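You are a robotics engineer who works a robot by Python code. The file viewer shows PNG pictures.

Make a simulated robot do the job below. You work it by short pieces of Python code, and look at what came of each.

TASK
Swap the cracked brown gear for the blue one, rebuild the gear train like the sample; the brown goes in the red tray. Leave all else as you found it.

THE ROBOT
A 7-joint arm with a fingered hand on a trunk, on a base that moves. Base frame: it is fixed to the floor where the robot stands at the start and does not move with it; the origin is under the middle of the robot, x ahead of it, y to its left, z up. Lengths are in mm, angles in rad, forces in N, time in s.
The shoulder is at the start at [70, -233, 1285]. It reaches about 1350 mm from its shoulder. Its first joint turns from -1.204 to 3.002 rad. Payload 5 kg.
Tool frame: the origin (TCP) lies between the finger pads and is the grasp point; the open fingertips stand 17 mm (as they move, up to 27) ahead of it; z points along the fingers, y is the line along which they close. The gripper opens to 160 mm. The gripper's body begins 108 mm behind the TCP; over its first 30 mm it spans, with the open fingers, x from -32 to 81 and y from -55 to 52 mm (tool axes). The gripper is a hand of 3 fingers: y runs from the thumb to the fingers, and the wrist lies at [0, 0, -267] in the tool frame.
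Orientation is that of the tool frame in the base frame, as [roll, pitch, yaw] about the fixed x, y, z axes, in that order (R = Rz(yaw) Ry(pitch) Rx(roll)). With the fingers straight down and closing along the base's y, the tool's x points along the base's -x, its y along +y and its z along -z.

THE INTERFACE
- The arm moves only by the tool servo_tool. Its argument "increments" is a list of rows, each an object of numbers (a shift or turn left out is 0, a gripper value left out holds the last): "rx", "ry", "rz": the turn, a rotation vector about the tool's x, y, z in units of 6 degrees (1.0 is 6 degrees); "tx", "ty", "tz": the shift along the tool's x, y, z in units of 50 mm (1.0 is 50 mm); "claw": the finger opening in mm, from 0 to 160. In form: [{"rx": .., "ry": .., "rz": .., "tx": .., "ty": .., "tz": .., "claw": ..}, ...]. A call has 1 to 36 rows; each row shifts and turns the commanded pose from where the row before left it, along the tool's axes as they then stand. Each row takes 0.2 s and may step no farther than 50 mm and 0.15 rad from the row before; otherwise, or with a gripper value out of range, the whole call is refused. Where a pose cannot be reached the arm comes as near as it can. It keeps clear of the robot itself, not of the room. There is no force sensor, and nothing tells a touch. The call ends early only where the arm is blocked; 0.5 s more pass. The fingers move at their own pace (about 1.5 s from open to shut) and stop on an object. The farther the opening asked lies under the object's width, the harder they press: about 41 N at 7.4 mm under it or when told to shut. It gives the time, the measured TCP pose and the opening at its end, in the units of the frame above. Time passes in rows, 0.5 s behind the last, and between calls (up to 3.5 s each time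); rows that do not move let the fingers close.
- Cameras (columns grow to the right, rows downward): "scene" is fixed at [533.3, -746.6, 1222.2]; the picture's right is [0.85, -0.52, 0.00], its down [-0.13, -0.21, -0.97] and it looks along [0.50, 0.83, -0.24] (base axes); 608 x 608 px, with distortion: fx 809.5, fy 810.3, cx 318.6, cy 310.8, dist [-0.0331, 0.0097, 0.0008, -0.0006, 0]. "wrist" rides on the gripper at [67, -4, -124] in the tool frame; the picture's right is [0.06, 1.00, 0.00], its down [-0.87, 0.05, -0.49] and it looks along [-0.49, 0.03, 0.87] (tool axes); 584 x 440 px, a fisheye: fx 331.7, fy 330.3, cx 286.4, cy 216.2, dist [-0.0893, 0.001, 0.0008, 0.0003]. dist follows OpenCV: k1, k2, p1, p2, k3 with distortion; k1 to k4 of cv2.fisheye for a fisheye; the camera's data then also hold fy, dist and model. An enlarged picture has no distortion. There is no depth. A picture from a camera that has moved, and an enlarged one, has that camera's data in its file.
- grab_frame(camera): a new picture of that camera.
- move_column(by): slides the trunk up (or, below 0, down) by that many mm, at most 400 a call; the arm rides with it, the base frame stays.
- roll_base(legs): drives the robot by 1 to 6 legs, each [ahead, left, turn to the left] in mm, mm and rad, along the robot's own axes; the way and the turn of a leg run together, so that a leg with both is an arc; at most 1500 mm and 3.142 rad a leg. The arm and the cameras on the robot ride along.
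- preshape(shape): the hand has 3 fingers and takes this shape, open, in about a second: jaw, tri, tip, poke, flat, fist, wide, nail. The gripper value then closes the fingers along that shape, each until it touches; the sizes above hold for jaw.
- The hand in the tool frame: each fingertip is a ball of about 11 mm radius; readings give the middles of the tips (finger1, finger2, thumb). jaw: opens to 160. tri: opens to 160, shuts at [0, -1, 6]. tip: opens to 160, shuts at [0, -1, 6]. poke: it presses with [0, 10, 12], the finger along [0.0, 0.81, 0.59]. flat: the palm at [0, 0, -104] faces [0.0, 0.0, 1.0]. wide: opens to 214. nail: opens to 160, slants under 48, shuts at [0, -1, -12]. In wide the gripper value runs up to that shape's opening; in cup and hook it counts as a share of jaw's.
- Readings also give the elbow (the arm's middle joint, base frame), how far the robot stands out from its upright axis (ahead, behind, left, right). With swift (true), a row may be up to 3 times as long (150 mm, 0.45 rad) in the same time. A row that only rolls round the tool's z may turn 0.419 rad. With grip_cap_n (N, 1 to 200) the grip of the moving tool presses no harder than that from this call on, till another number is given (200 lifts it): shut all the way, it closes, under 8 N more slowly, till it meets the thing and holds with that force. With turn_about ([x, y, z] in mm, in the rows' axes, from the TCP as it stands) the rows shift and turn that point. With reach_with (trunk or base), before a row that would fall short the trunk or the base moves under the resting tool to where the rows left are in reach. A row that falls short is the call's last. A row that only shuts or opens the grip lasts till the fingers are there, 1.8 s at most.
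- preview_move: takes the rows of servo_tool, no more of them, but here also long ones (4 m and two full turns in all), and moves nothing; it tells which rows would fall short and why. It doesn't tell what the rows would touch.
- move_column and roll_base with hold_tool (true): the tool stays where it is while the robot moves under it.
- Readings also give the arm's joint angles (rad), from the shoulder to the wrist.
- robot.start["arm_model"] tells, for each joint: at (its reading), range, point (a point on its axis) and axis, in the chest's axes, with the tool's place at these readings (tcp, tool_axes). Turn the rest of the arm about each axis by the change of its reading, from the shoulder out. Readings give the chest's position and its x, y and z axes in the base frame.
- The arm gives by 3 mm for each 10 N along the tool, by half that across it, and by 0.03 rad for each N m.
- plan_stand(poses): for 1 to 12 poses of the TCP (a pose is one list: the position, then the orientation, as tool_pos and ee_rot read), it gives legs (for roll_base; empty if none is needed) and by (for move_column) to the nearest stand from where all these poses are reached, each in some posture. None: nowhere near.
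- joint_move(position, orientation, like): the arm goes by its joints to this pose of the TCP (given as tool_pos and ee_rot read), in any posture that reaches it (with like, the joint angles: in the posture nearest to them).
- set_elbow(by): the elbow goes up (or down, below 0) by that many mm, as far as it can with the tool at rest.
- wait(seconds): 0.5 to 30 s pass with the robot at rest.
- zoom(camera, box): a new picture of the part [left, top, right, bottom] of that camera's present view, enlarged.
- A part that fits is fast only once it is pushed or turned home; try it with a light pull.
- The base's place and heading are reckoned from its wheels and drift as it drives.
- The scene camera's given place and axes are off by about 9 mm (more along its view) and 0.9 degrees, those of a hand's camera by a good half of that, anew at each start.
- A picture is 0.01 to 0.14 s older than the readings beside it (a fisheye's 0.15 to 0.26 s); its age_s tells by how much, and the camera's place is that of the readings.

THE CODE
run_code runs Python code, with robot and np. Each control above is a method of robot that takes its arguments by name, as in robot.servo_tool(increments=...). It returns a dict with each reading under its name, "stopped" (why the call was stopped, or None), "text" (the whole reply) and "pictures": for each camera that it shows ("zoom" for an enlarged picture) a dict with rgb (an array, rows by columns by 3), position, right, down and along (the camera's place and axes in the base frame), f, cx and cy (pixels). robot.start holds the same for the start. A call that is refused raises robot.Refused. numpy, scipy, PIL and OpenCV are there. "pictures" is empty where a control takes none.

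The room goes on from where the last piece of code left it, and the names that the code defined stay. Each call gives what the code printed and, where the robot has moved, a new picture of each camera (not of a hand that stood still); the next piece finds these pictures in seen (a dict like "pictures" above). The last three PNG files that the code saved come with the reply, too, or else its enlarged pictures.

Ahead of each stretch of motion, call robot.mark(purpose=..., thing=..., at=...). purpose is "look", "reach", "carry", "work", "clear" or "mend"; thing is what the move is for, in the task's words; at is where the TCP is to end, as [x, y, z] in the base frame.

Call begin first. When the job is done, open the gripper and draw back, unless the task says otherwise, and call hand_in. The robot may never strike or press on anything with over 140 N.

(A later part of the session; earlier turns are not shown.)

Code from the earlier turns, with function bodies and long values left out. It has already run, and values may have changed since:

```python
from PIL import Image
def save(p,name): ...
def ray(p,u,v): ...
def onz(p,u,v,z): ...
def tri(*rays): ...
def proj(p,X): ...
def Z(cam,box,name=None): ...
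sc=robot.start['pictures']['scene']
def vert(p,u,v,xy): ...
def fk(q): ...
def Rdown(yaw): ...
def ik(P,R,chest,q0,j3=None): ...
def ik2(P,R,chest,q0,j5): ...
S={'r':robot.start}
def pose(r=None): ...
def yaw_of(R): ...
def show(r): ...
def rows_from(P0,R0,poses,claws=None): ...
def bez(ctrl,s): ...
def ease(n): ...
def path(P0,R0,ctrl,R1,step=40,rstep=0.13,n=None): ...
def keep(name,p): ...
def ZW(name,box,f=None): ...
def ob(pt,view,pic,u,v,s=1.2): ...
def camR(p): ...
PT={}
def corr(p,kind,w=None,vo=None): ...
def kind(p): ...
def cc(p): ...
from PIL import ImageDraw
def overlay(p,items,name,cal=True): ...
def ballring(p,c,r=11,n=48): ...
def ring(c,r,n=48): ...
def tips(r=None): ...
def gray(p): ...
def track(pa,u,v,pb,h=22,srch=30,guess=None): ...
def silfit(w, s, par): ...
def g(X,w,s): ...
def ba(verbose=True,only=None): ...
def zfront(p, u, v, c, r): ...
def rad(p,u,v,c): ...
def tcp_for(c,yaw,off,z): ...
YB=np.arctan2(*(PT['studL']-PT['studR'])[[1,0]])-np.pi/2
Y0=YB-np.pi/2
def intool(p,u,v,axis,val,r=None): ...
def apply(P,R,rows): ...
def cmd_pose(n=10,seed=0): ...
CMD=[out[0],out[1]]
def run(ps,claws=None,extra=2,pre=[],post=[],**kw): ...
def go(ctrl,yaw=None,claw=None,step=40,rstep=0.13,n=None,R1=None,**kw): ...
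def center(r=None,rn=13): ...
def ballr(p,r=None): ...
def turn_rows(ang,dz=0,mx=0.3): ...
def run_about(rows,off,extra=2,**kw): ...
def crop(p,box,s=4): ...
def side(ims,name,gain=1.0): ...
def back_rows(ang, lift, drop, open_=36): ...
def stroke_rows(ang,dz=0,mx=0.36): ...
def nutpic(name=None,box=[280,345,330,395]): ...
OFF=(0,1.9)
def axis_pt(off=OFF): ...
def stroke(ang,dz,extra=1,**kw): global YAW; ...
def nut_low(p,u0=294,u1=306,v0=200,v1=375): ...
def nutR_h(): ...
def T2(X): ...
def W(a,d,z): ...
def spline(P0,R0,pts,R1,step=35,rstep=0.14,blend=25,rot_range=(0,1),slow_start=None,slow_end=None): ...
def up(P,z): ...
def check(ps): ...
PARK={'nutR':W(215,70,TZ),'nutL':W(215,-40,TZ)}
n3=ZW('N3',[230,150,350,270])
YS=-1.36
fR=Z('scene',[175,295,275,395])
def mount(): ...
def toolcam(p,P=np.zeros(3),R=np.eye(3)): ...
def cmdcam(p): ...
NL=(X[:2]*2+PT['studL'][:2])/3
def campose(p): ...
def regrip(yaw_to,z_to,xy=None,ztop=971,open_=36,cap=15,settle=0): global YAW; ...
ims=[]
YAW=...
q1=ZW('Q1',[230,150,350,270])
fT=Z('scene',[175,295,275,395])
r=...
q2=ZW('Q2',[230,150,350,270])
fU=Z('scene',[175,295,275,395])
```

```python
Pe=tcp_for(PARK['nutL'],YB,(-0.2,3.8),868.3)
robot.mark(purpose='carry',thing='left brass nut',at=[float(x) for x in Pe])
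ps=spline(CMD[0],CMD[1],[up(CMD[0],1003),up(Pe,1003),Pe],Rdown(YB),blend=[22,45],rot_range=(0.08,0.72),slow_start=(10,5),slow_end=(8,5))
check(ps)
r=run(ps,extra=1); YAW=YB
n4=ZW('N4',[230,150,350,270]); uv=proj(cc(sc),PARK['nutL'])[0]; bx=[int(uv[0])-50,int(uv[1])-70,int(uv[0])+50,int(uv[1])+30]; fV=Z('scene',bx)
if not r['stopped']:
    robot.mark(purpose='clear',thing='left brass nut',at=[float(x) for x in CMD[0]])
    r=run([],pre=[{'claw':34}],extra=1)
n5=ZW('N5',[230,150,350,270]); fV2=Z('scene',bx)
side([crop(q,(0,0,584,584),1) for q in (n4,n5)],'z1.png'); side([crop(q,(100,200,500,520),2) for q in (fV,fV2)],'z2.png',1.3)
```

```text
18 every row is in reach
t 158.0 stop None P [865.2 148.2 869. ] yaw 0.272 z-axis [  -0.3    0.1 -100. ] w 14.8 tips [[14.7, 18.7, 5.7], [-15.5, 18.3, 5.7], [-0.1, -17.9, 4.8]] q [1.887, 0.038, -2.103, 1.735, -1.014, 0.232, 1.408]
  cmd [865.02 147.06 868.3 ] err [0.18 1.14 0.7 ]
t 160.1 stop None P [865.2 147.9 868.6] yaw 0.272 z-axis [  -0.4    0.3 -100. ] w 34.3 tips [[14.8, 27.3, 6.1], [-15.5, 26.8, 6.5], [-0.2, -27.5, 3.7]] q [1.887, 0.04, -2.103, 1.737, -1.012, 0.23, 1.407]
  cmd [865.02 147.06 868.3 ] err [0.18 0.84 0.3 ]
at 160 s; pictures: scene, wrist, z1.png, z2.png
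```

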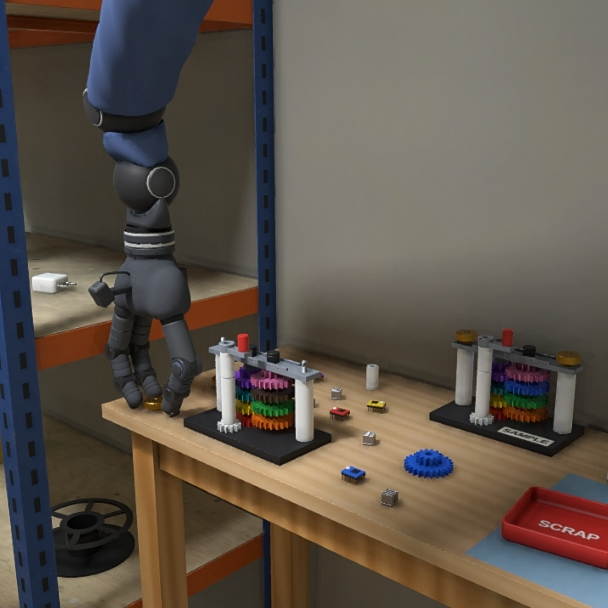

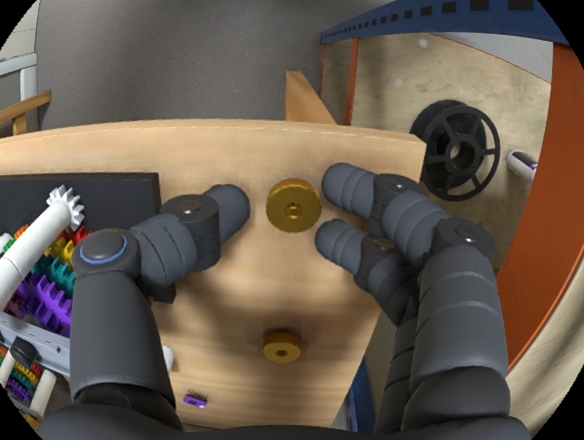

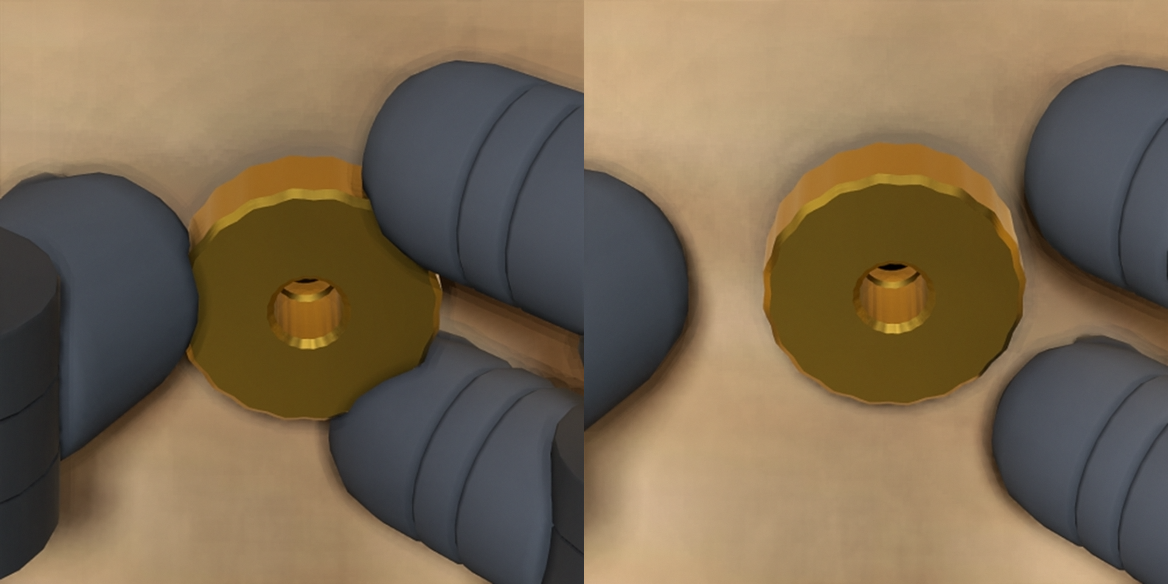

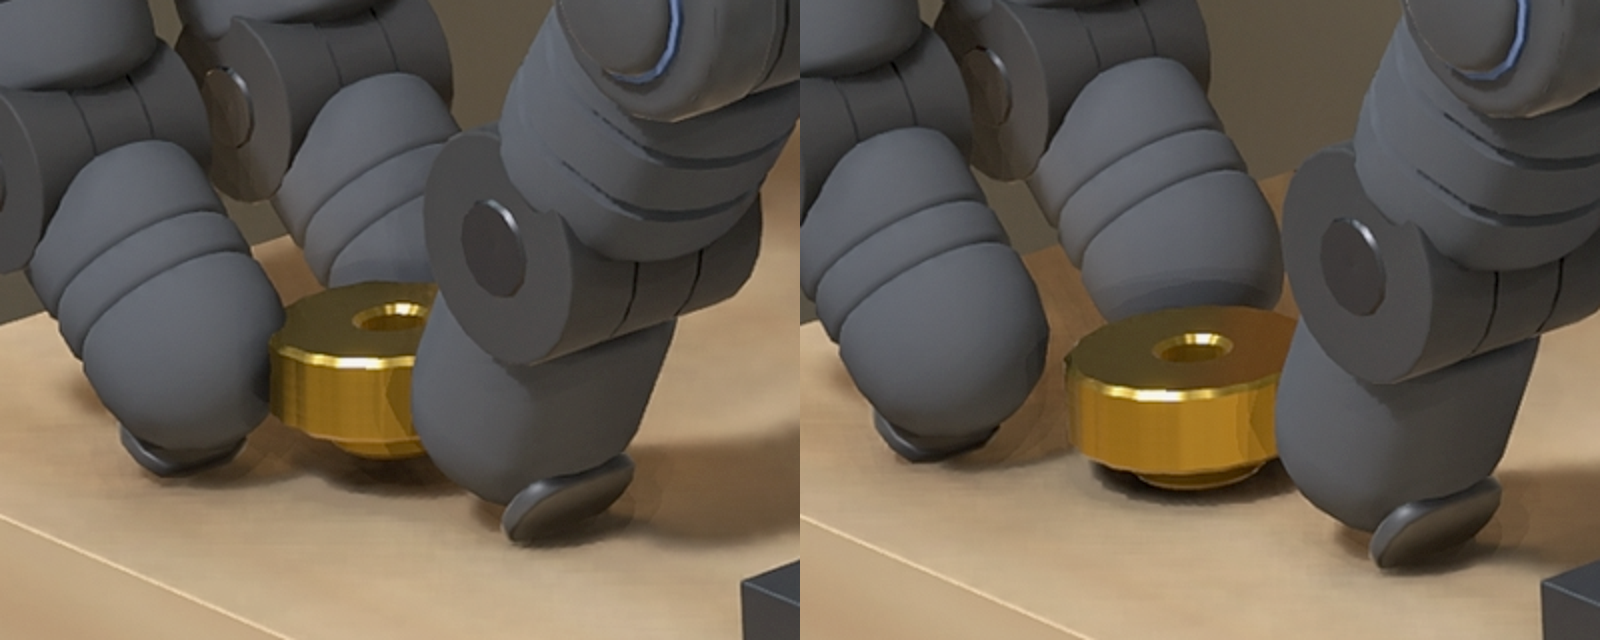

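```python
PARK['nutL_seen']=onz(cmdcam(n5),310,299,864.7); PARK['nutR_seen']=onz(toolcam(n3,np.array([968.58,183.89,869.05]),Rdown(YB+np.pi)),297,293,864.7); print(PARK, T2(PARK['nutL_seen']),T2(PARK['nutR_seen']))
Pe=W(47.5,0,1015)
robot.mark(purpose='reach',thing='black cap on the right shaft',at=[float(Pe[0]),float(Pe[1]),955])
ps=spline(CMD[0],CMD[1],[up(CMD[0],1015),Pe],Rdown(YB),blend=[40],slow_start=(8,8))
r=run(ps,extra=0)
r=show(robot.preshape(shape='nail')); print(r['text'])
```

```text
{'nutR': array([969.89, 181.15, 851.75]), 'nutL': array([864.17, 150.77, 851.75]), 'nutR_seen': array([970.54, 181.73, 864.7 ]), 'nutL_seen': array([862.87, 150.5 , 864.7 ])} [215.1  -41.32 864.7 ] [215.38  70.79 864.7 ]
t 163.0 stop None P [ 949.3   -0.1 1013.8] yaw 0.272 z-axis [  -0.1    0.2 -100. ] w 33.2 tips [[14.8, 27.3, 6.1], [-15.2, 27.3, 6.2], [0.2, -29.7, 5.5]] q [2.079, 0.269, -2.128, 1.735, -1.086, 0.412, 1.162]
  cmd [ 948.87    0.83 1015.  ] err [ 0.43 -0.93 -1.2 ]
t 163.9 stop None P [ 949.1    0.2 1013.8] yaw 0.272 z-axis [  -0.     0.2 -100. ] w 157.7 tips [[15.1, 86.2, 7.3], [-14.6, 88.1, 6.4], [0.2, -90.0, 6.0]] q [2.079, 0.269, -2.128, 1.737, -1.086, 0.412, 1.162]
clock: 163.9
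tool_pos: [949.1, 0.2, 1013.8]
ee_rot: [3.14, 0.0, -2.87]
width: 157.7
shape: nail
fingertips: [[15.1, 86.2, 7.3], [-14.6, 88.1, 6.4], [0.2, -90.0, 6.0]]
joint angles: [2.079, 0.269, -2.128, 1.737, -1.086, 0.412, 1.162]
elbow: [738.0, -351.3, 1533.7]
trunk travel left (down, up): [-676.0, 264.0]
robot x, y, heading: [178.0, 3.5, -0.001]
stands out: [824.0, 280.0, 280.0, 442.0]
chest position: [186.3, -1.5, 1285.5]
chest axes: [[1.0, 0.0017, -0.005], [-0.0017, 1.0, 0.0023], [0.005, -0.0023, 1.0]]
at 164 s; pictures: scene, wrist
```

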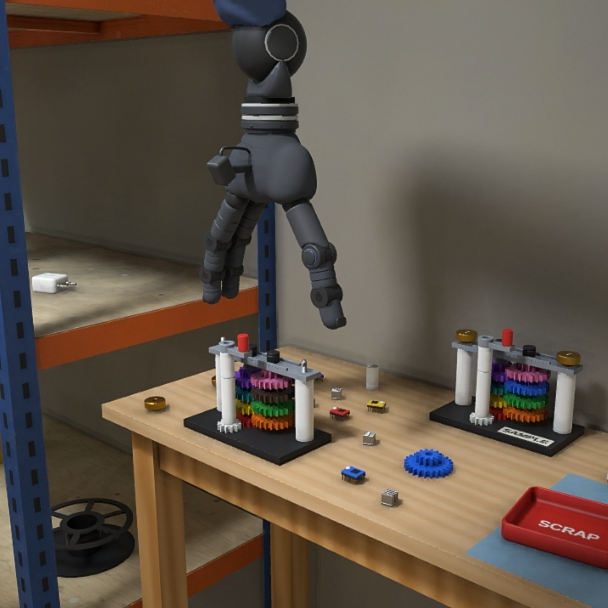

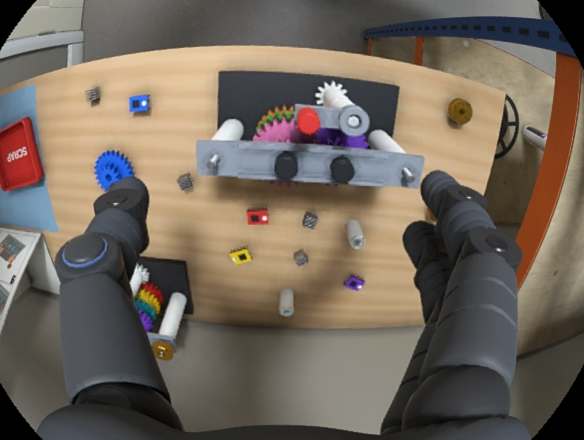

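```python
u1=ZW('U1',[190,95,330,235]); u2=ZW('U2',[290,95,430,235]); side([crop(q,(0,0,584,584),1) for q in (u1,u2)],'z1.png')
r=go([W(47.5,0,1003)],claw=24,extra=7)
u3=ZW('U3',[200,130,400,330],'z2.png'); fW=Z('scene',[215,255,335,375],'z3.png')
```

```text
t 166.0 stop None P [ 950.1    1.1 1000.6] yaw 0.272 z-axis [  -0.     0.2 -100. ] w 42.6 tips [[15.4, 25.1, -12.1], [-14.7, 27.0, -12.5], [-0.3, -34.8, -12.0]] q [2.063, 0.267, -2.131, 1.735, -1.08, 0.396, 1.164]
  cmd [ 948.87    0.83 1003.  ] err [ 1.23  0.27 -2.4 ]
at 166 s; pictures: scene, wrist, z1.png, z2.png, z3.png
```

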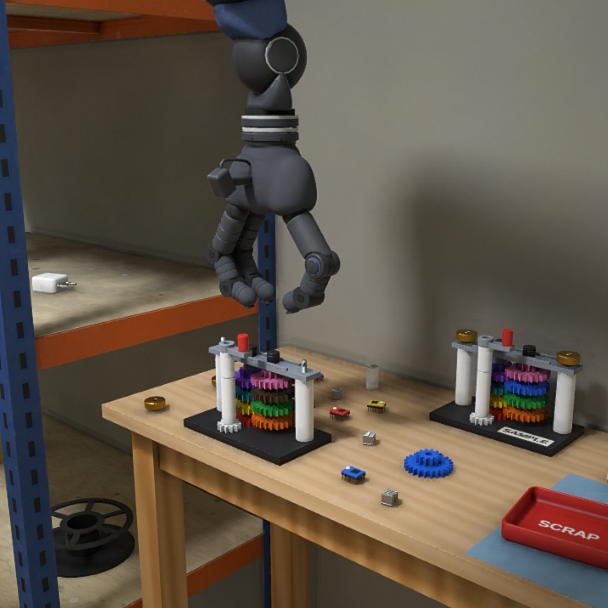

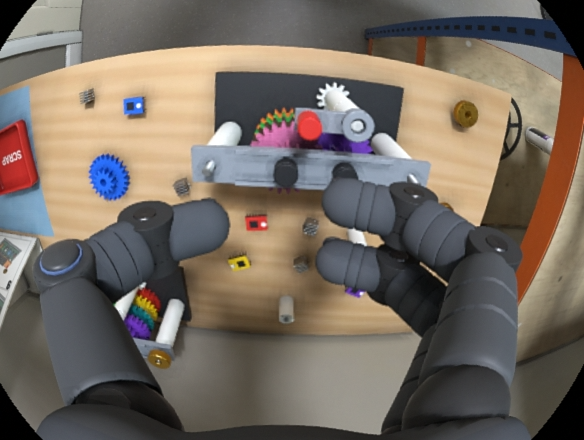

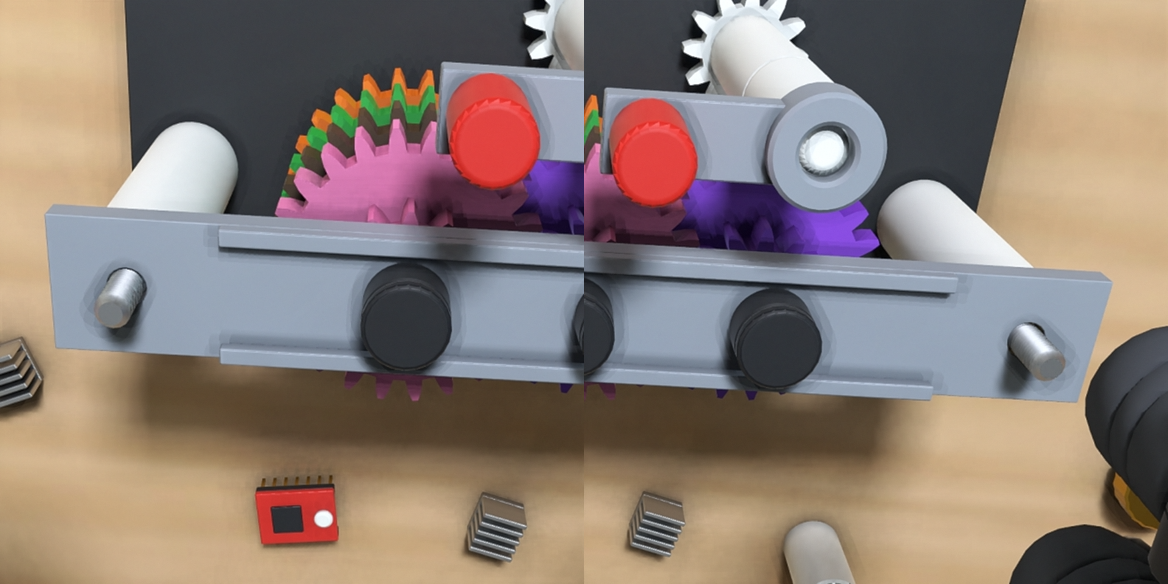

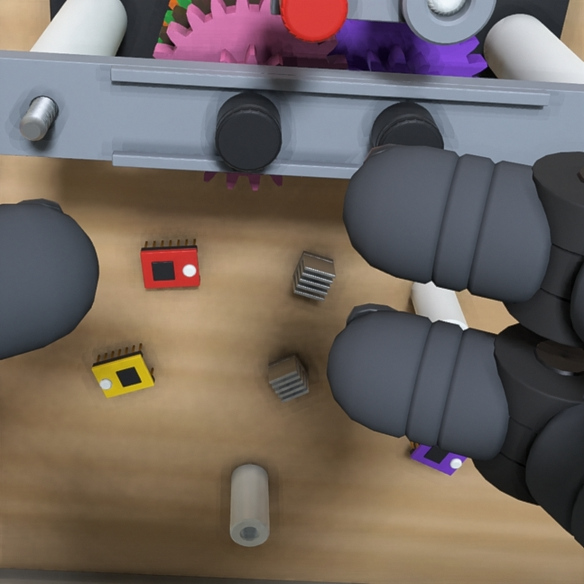

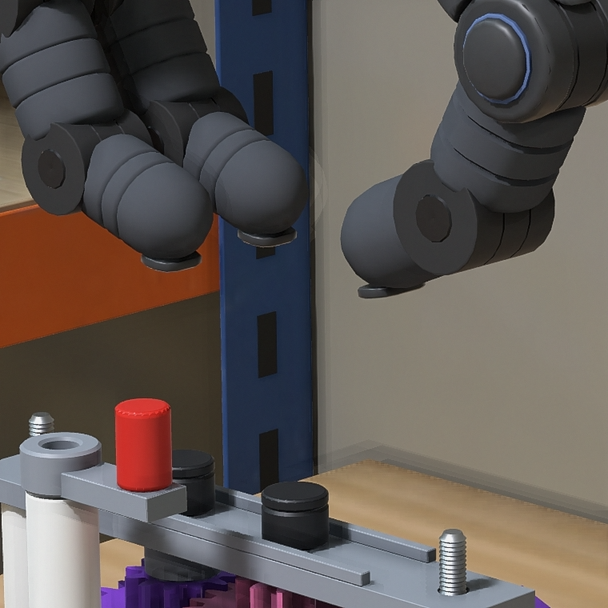

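```python
r=show(robot.wait(seconds=0.8)); print(pose()[0]-CMD[0])
u3=ZW('U3',[200,130,400,330],'z2.png'); print(campose(u3)[0]); fW=Z('scene',[225,260,325,360]); save(fW,'z1.png'); overlay(fW,ballr(fW),'z3.png'); rW=S['r']
```

```text
t 167.0 stop None P [ 950.1    1.1 1000.5] yaw 0.272 z-axis [  -0.     0.2 -100. ] w 23.1 tips [[15.3, 20.4, -11.9], [-14.4, 22.0, -12.5], [-0.2, -24.1, -13.4]] q [2.063, 0.267, -2.131, 1.735, -1.08, 0.396, 1.164]
[ 1.23  0.27 -2.5 ]
[ 948.94    1.35 1001.35]
at 167 s; pictures: scene, wrist, z2.png, z1.png, z3.png
```

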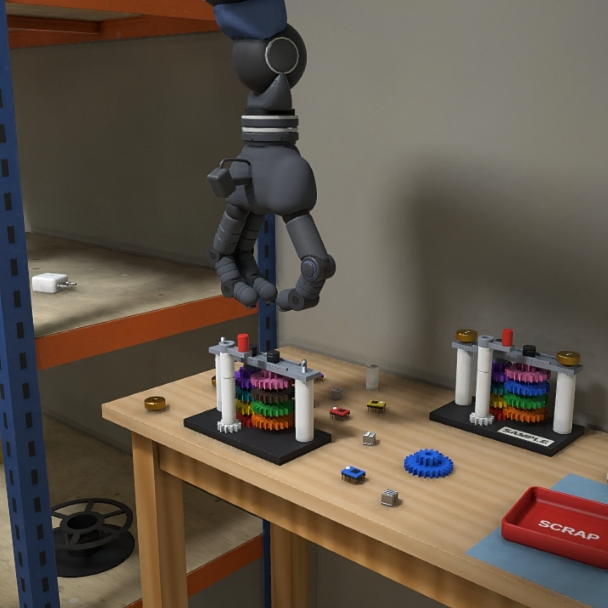

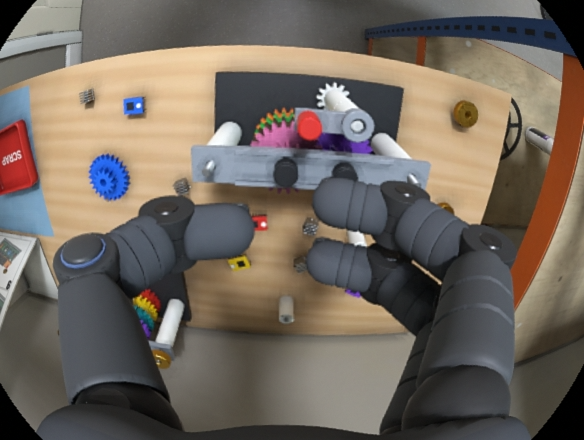

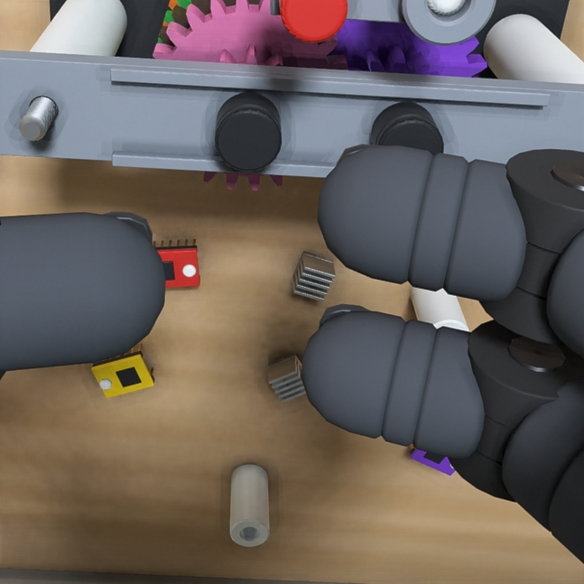

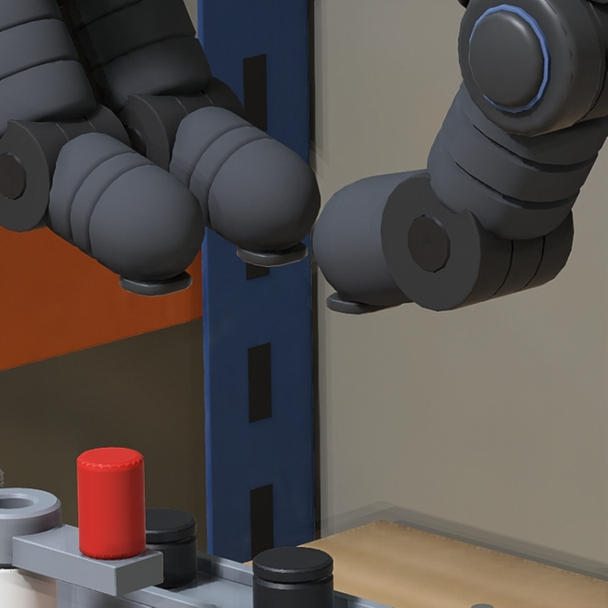

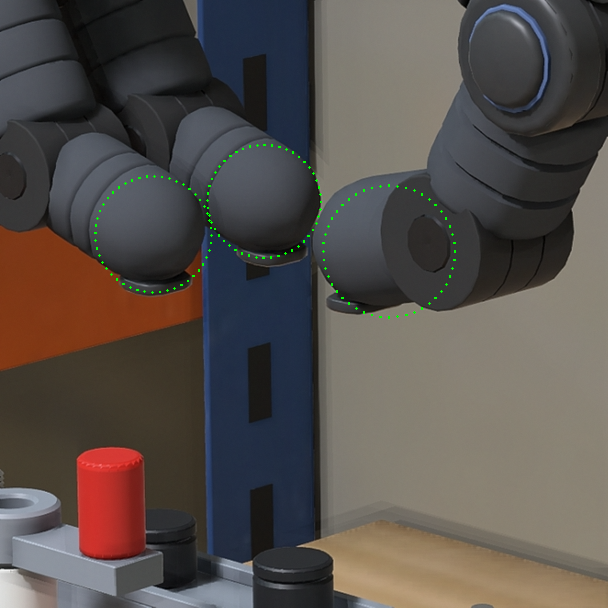

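```python
def edge_v(p,u,v0,v1,ch=2):
    a=np.asarray(p['rgb']).astype(float)[v0:v1,u-4:u+5].mean(1); s=(a[:,0]-a[:,2])/(a.sum(1)+1); g_=np.abs(np.diff(s)); i=g_.argmax(); w=g_[max(i-2,0):i+3]; return v0+0.5+(w*np.arange(max(i-2,0),max(i-2,0)+len(w))).sum()/w.sum()
for nm,p in (('Q1',q1),('Q2',q2),('N4',n4)): print(nm,[round(edge_v(p,u,140,175),2) for u in (290,310,330)],[round(edge_v(p,u,405,435),2) for u in (285,300,315)])
rWc=dict(rW); rWc['tool_pos']=list(campose(u3)[0])
print('finger nail',[intool(fW,u,v,0,x,rWc) for u,v,x in [(121,281,21),(150,296,21),(191,278,10),(238,252,-9),(270,266,-9),(307,249,-20)]])
print('thumb nail',[intool(fW,u,v,0,x,rWc) for u,v,x in [(327,300,5),(355,314,4)]])
cA=PT['capA'];cB=PT['capB']
k4=ZW('Ucap',[262,150,312,200]); k5=Z('scene',[258,340,290,372]); k6=Z('scene',[513,335,545,367])
side([crop(k4,(0,0,584,584),1),crop(k5,(0,0,608,584),1),crop(k6,(0,0,608,584),1)],'z1.png',1.7)
```

```text
Q1 [np.float64(156.68), np.float64(156.67), np.float64(156.05)] [np.float64(418.7), np.float64(417.8), np.float64(418.76)]
Q2 [np.float64(155.48), np.float64(156.08), np.float64(155.32)] [np.float64(417.49), np.float64(416.66), np.float64(417.74)]
N4 [np.float64(155.6), np.float64(156.61), np.float64(156.32)] [np.float64(416.96), np.float64(416.52), np.float64(417.45)]
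finger nail [array([21.  , 21.43, -3.32]), array([21.  , 13.83, -1.86]), array([10.  , 14.67, -2.97]), array([-9.  , 21.99, -3.05]), array([-9.  , 13.57, -1.82]), array([-20.  ,  14.92,  -2.78])]
thumb nail [array([  5.  , -15.17,  -3.17]), array([  4.  , -21.16,  -1.47])]
at 167 s; pictures: z1.png
```

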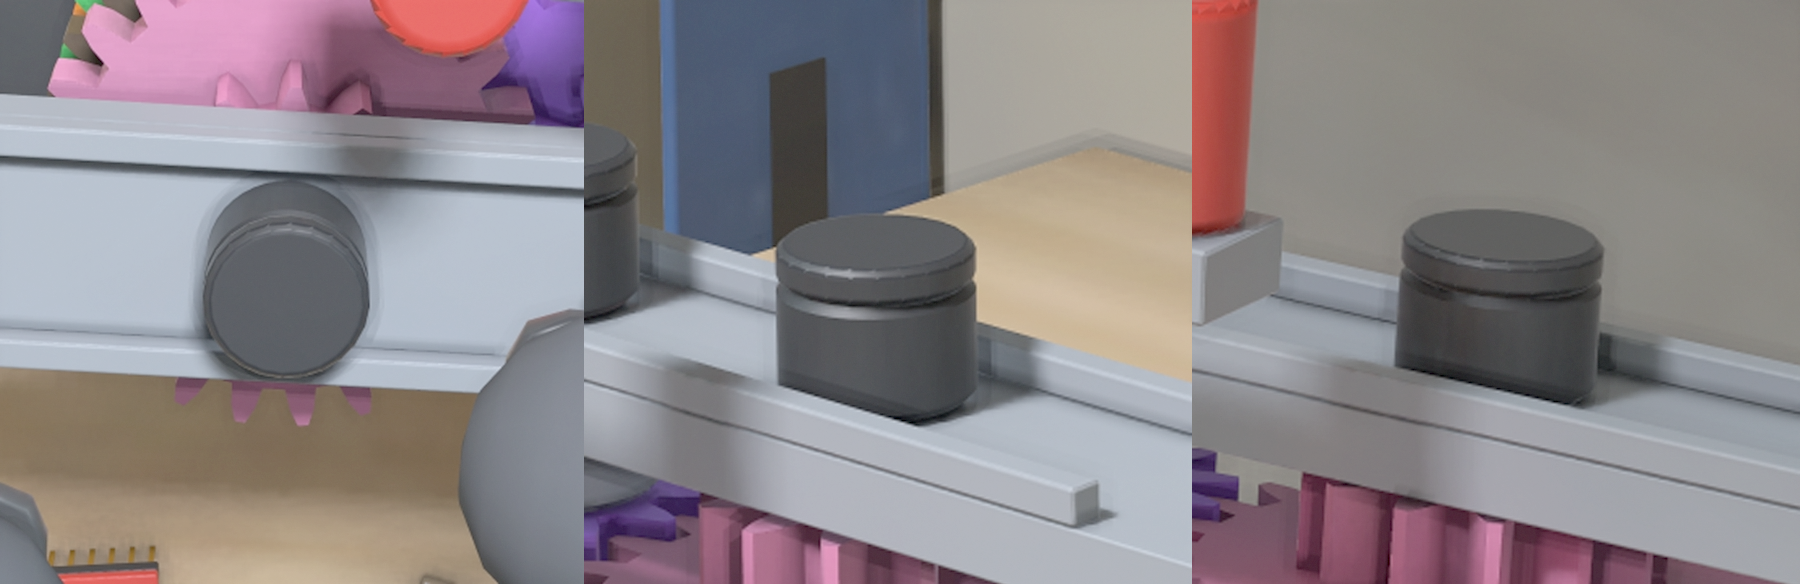

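```python
GA=110.5
Pg=W(GA,0.3,943.3)
robot.mark(purpose='reach',thing='grey bridge of the gear train',at=[float(x) for x in Pg])
r=show(robot.preshape(shape='jaw'))
ps=spline(CMD[0],CMD[1],[up(Pg,1010),up(Pg,985)],Rdown(Y0),blend=[18],rot_range=(0,0.9),rstep=0.145)
check(ps)
r=run(ps,[40]+[None]*(len(ps)-1),extra=2); YAW=Y0
v1=ZW('V1',[210,110,380,280]); v2=ZW('V2',[210,220,380,390])
pts=[PT[k] for k in ('studR','studL','capA','capB','knob','crank')]
def overlay2(p,q,items,name=None):
    im=Image.fromarray(np.asarray(p['rgb']).astype('uint8')).convert('RGB'); d=ImageDraw.Draw(im)
    for it in items:
        uv=proj(q,it)
        if len(uv)==1:
            u,v=uv[0]; d.line([u-5,v,u+5,v],fill=(0,255,0)); d.line([u,v-5,u,v+5],fill=(0,255,0))
        else:
            for u,v in uv: d.ellipse([u-.8,v-.8,u+.8,v+.8],fill=(0,255,0))
    if name: im.save(name)
    return im
side([overlay2(p,cmdcam(p),pts) for p in (v1,v2)],'z1.png')
print(campose(v1)[0])
```

```text
t 167.9 stop None P [ 950.     1.1 1000.5] yaw 0.272 z-axis [  -0.     0.2 -100. ] w 154.5 tips [[15.8, 89.4, 6.8], [-15.3, 89.1, 7.2], [0.5, -88.2, 6.2]] q [2.063, 0.267, -2.131, 1.735, -1.08, 0.396, 1.164]
13 every row is in reach
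t 171.1 stop None P [930.7  60.9 983.7] yaw -1.299 z-axis [  -0.3    0.2 -100. ] w 40.1 tips [[14.1, 30.1, 5.9], [-14.6, 30.9, 5.8], [0.7, -31.6, 5.3]] q [1.909, 0.232, -1.922, 1.693, -1.262, 0.291, 2.747]
  cmd [931.76  61.46 985.  ] err [-1.06 -0.56 -1.3 ]
[931.37  61.4  984.3 ]
at 171 s; pictures: scene, wrist, z1.png
```

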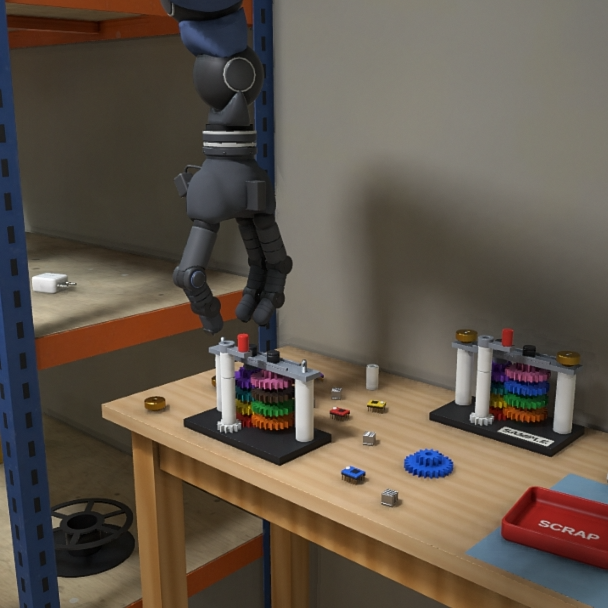

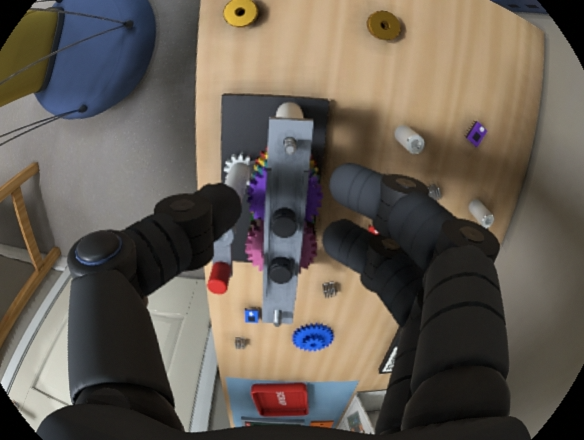

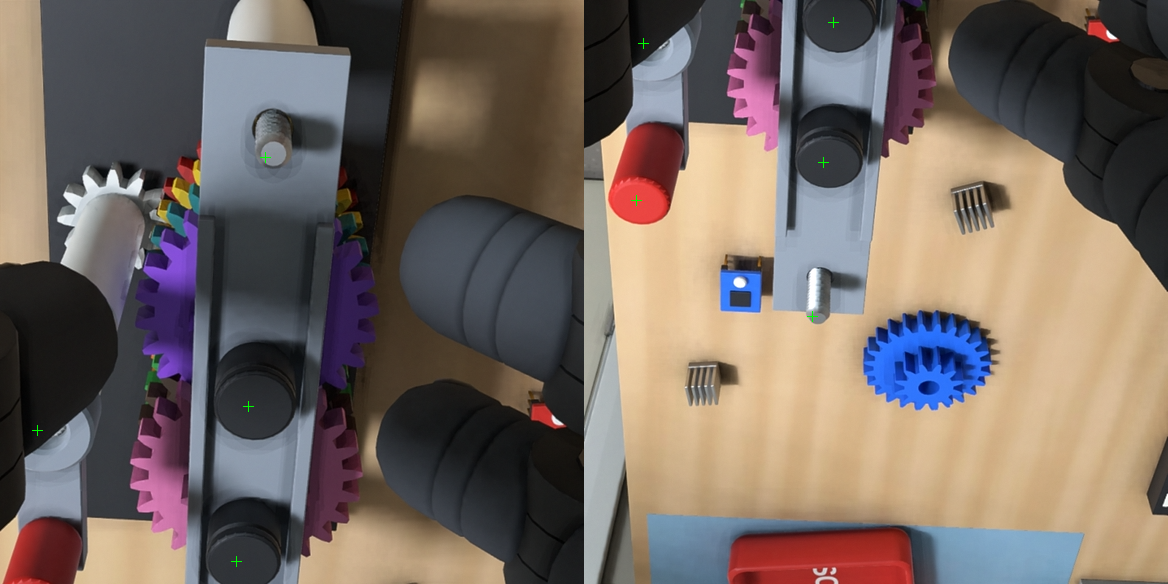

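```python
q=cmdcam(v1); print(T2(onz(q,273,153,952.8)),T2(onz(q,255,406,951.5)),T2(onz(cmdcam(v2),234,318,952.8)))
Pg=W(GA+0.5,1.2,943.8)
r=go([up(Pg,960),Pg],yaw=Y0,step=14,extra=1)
g1=ZW('BG0',[210,130,380,300]); fX0=Z('scene',[190,305,310,425])
r=run([],pre=[{'claw':0}],extra=4,grip_cap_n=30)
g2=ZW('BG1',[210,130,380,300]); fX=Z('scene',[190,305,310,425])
side([crop(q,(0,0,584,584),1) for q in (g1,g2)],'z1.png'); side([crop(q,(0,0,608,608),1) for q in (fX0,fX)],'z2.png',1.3)
```

```text
[131.82   1.14 952.8 ] [ 83.94   1.31 951.5 ] [ -0.25   1.37 952.8 ]
t 172.3 stop None P [932.2  61.7 942.7] yaw -1.299 z-axis [  -0.3    0.2 -100. ] w 40.3 tips [[14.1, 30.1, 5.9], [-14.6, 30.9, 5.8], [0.7, -31.6, 5.3]] q [1.868, 0.223, -1.951, 1.686, -1.229, 0.25, 2.749]
  cmd [932.49  62.19 943.8 ] err [-0.29 -0.49 -1.1 ]
t 174.5 stop None P [932.1  61.8 942.3] yaw -1.299 z-axis [  -0.3    0.2 -100. ] w 20.1 tips [[15.5, 20.0, 5.1], [-15.3, 20.3, 5.8], [-0.7, -19.5, 4.0]] q [1.868, 0.223, -1.951, 1.688, -1.227, 0.248, 2.749]
  cmd [932.49  62.19 943.8 ] err [-0.39 -0.39 -1.5 ]
at 175 s; pictures: scene, wrist, z1.png, z2.png
```

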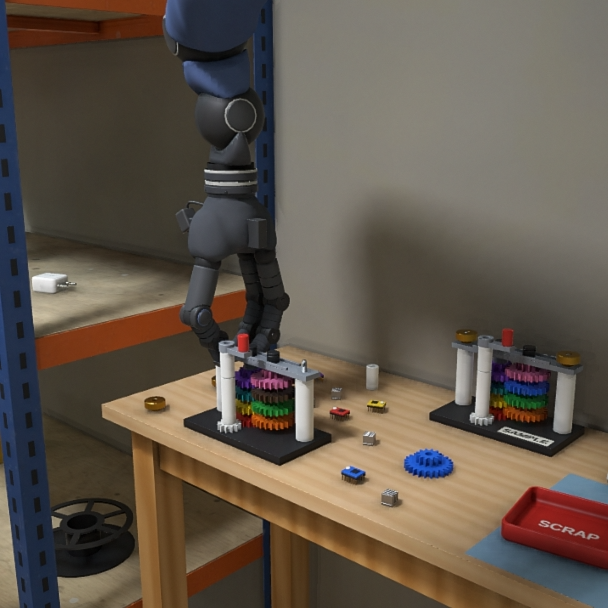

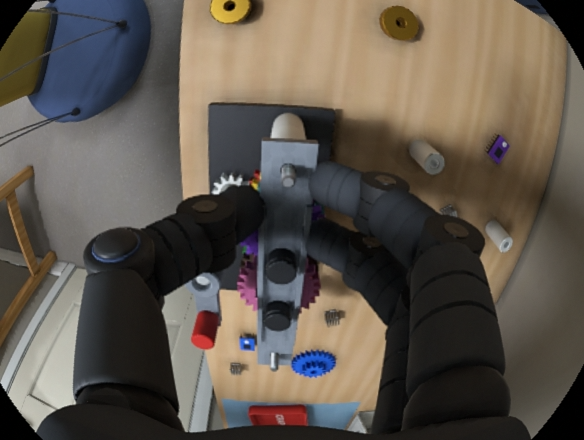

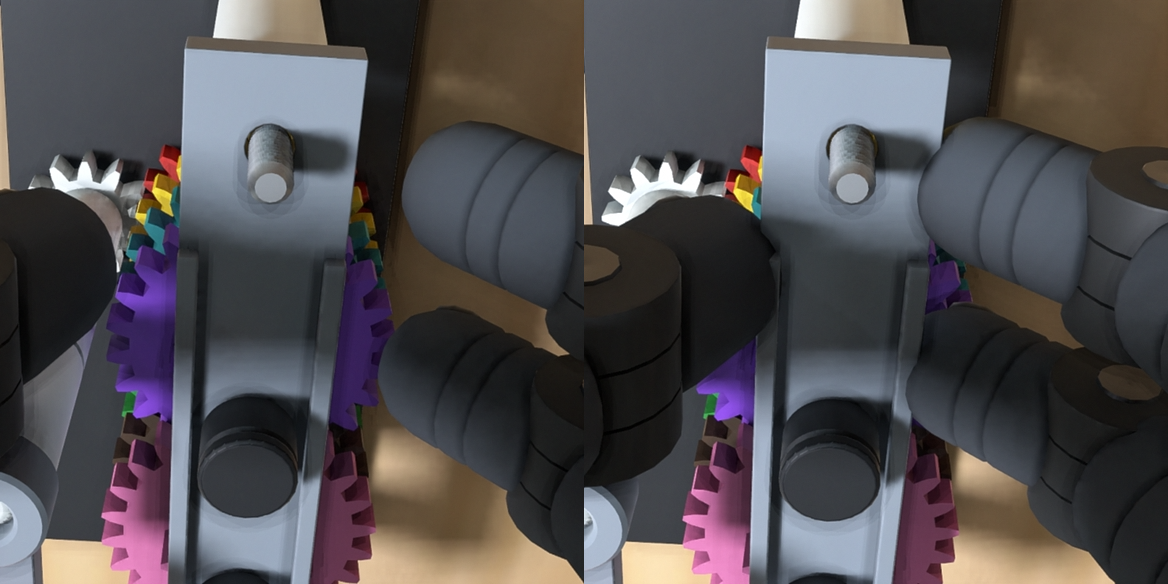

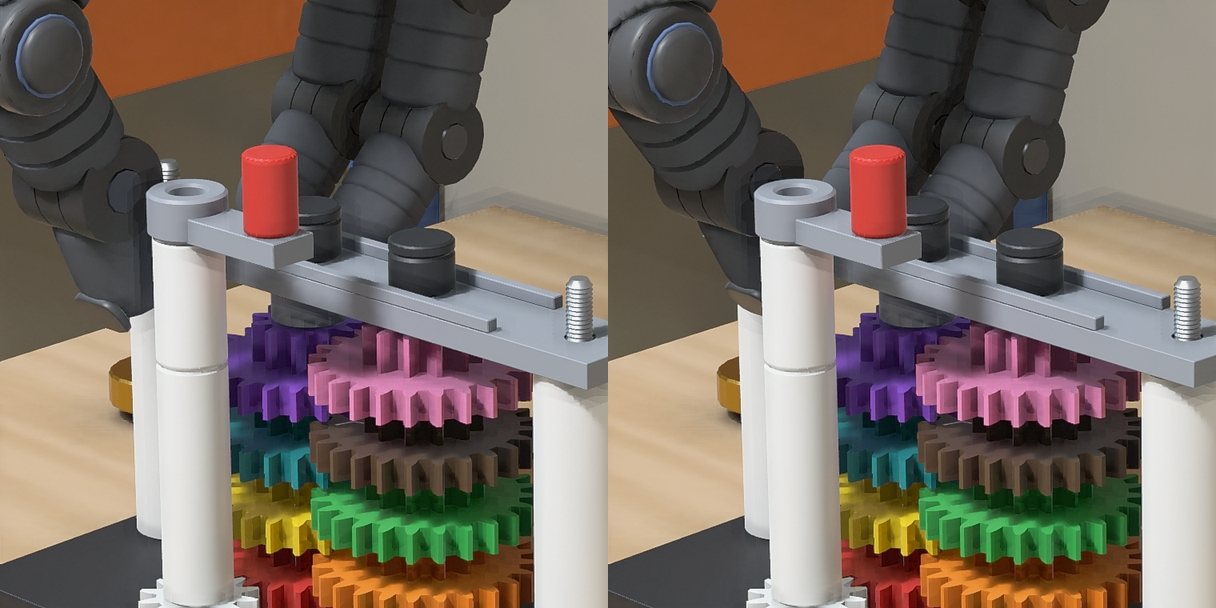

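```python
robot.mark(purpose='work',thing='grey bridge: ease it up with the two caps',at=[float(CMD[0][0]),float(CMD[0][1]),956])
BX=[222,325,322,425]
fY0=Z('scene',BX)
def lift(dz,n=2,extra=1,**kw): return run([(CMD[0]+np.array([0,0,dz*(i+1)/n]),CMD[1]) for i in range(n)],extra=extra,**kw)
r=lift(4,3)
fY=Z('scene',BX); g3=ZW('BG2',[210,130,380,300])
side([crop(q,(0,0,608,400),1) for q in (fY0,fY)],'z2.png',1.3); side([crop(q,(0,0,584,584),1) for q in (g2,g3)],'z1.png')
```

```text
t 175.4 stop None P [931.9  62.2 948.2] yaw -1.297 z-axis [  -0.4    0.4 -100. ] w 20.1 tips [[15.5, 20.0, 5.1], [-15.3, 20.3, 5.8], [-0.7, -19.5, 4.0]] q [1.871, 0.225, -1.946, 1.689, -1.232, 0.253, 2.749]
  cmd [932.49  62.19 947.8 ] err [-0.59  0.01  0.4 ]
at 175 s; pictures: scene, wrist, z2.png, z1.png
```

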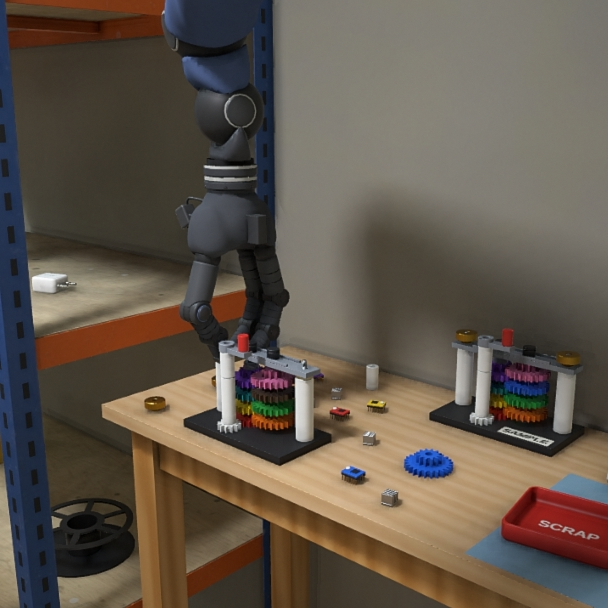

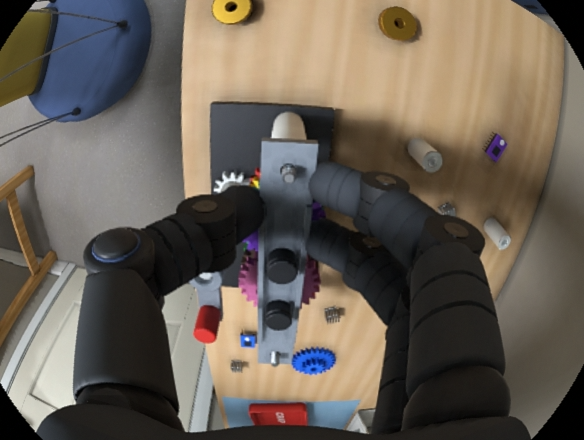

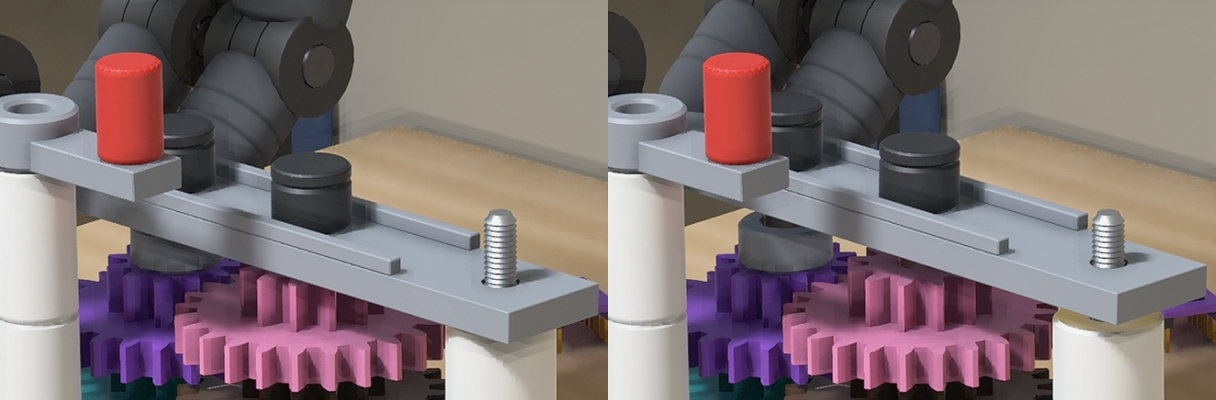

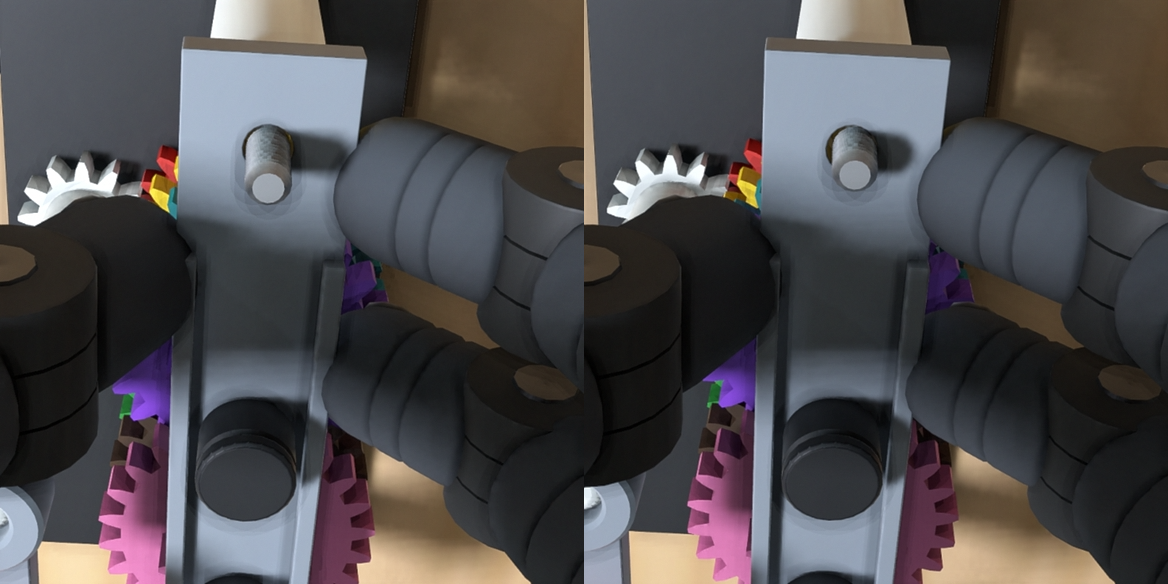

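```python
zz=Z('scene',[240,352,290,402],'z3.png')
r=lift(6,3)
fZ=Z('scene',BX); g4=ZW('BG3',[210,130,380,300]); zz2=Z('scene',[240,342,290,392])
side([crop(q,(0,0,608,400),1) for q in (fY,fZ)],'z2.png',1.3); side([crop(q,(0,0,608,608),1) for q in (zz,zz2)],'z3.png',1.6)
```

```text
t 176.3 stop None P [931.7  62.8 952.8] yaw -1.297 z-axis [  -0.4    0.4 -100. ] w 20.1 tips [[15.5, 20.0, 5.1], [-15.3, 20.3, 5.8], [-0.7, -19.5, 4.0]] q [1.878, 0.227, -1.941, 1.689, -1.237, 0.258, 2.749]
  cmd [932.49  62.19 953.8 ] err [-0.79  0.61 -1.  ]
at 176 s; pictures: scene, wrist, z2.png, z3.png
```

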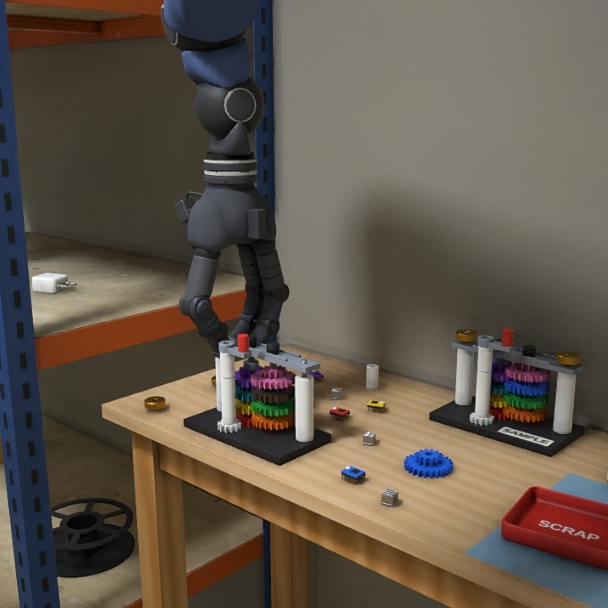

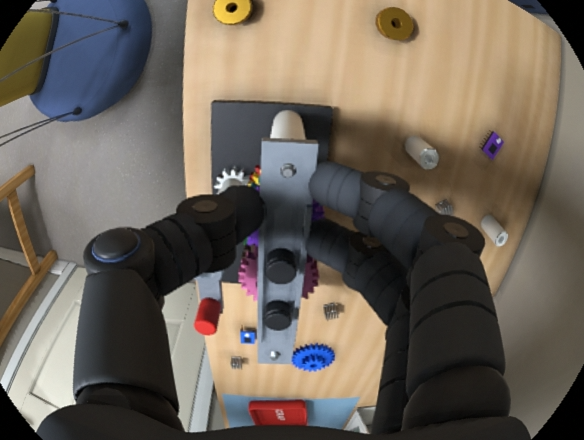

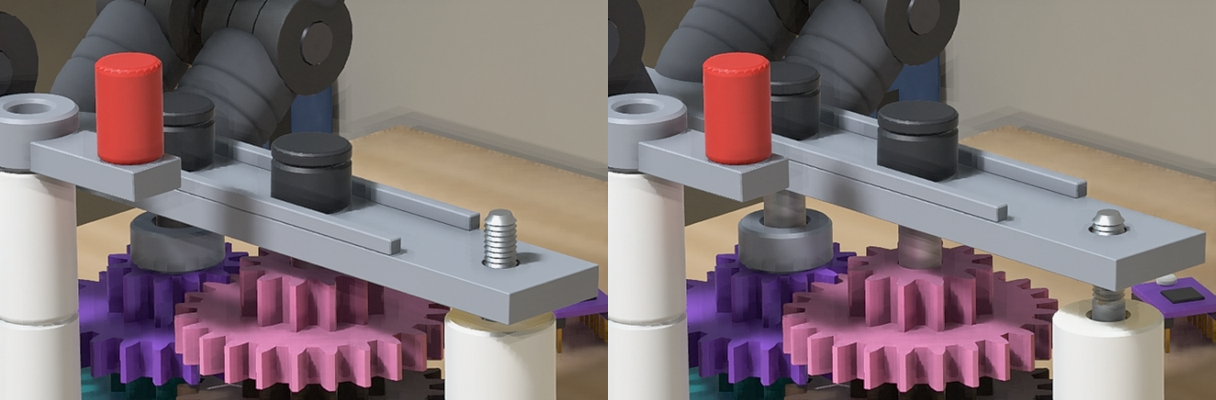

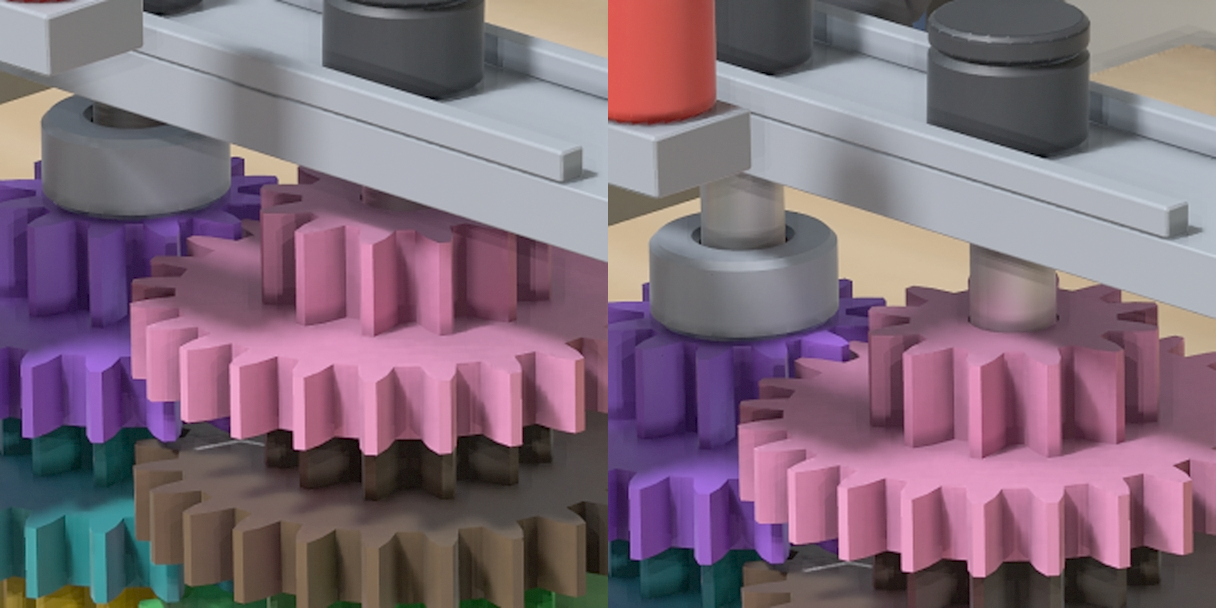

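```python
r=lift(7.5,3)
fZ2=Z('scene',[222,315,322,415]); zz3=Z('scene',[240,338,290,388]); g5=ZW('BG4',[210,130,380,300]); g6=ZW('BG5',[210,240,380,410])
save(fZ2,'z2.png'); side([crop(q,(0,0,608,608),1) for q in (zz3,)],'z3.png',1.6); side([crop(q,(0,0,584,584),1) for q in (g5,g6)],'z1.png',1.3)
```

```text
t 177.2 stop None P [932.9  61.6 962. ] yaw -1.299 z-axis [  -0.4    0.4 -100. ] w 20.1 tips [[15.5, 20.0, 5.1], [-15.3, 20.3, 5.8], [-0.7, -19.5, 4.0]] q [1.885, 0.227, -1.936, 1.688, -1.244, 0.267, 2.745]
  cmd [932.49  62.19 961.3 ] err [ 0.41 -0.59  0.7 ]
at 177 s; pictures: scene, wrist, z2.png, z3.png, z1.png
```

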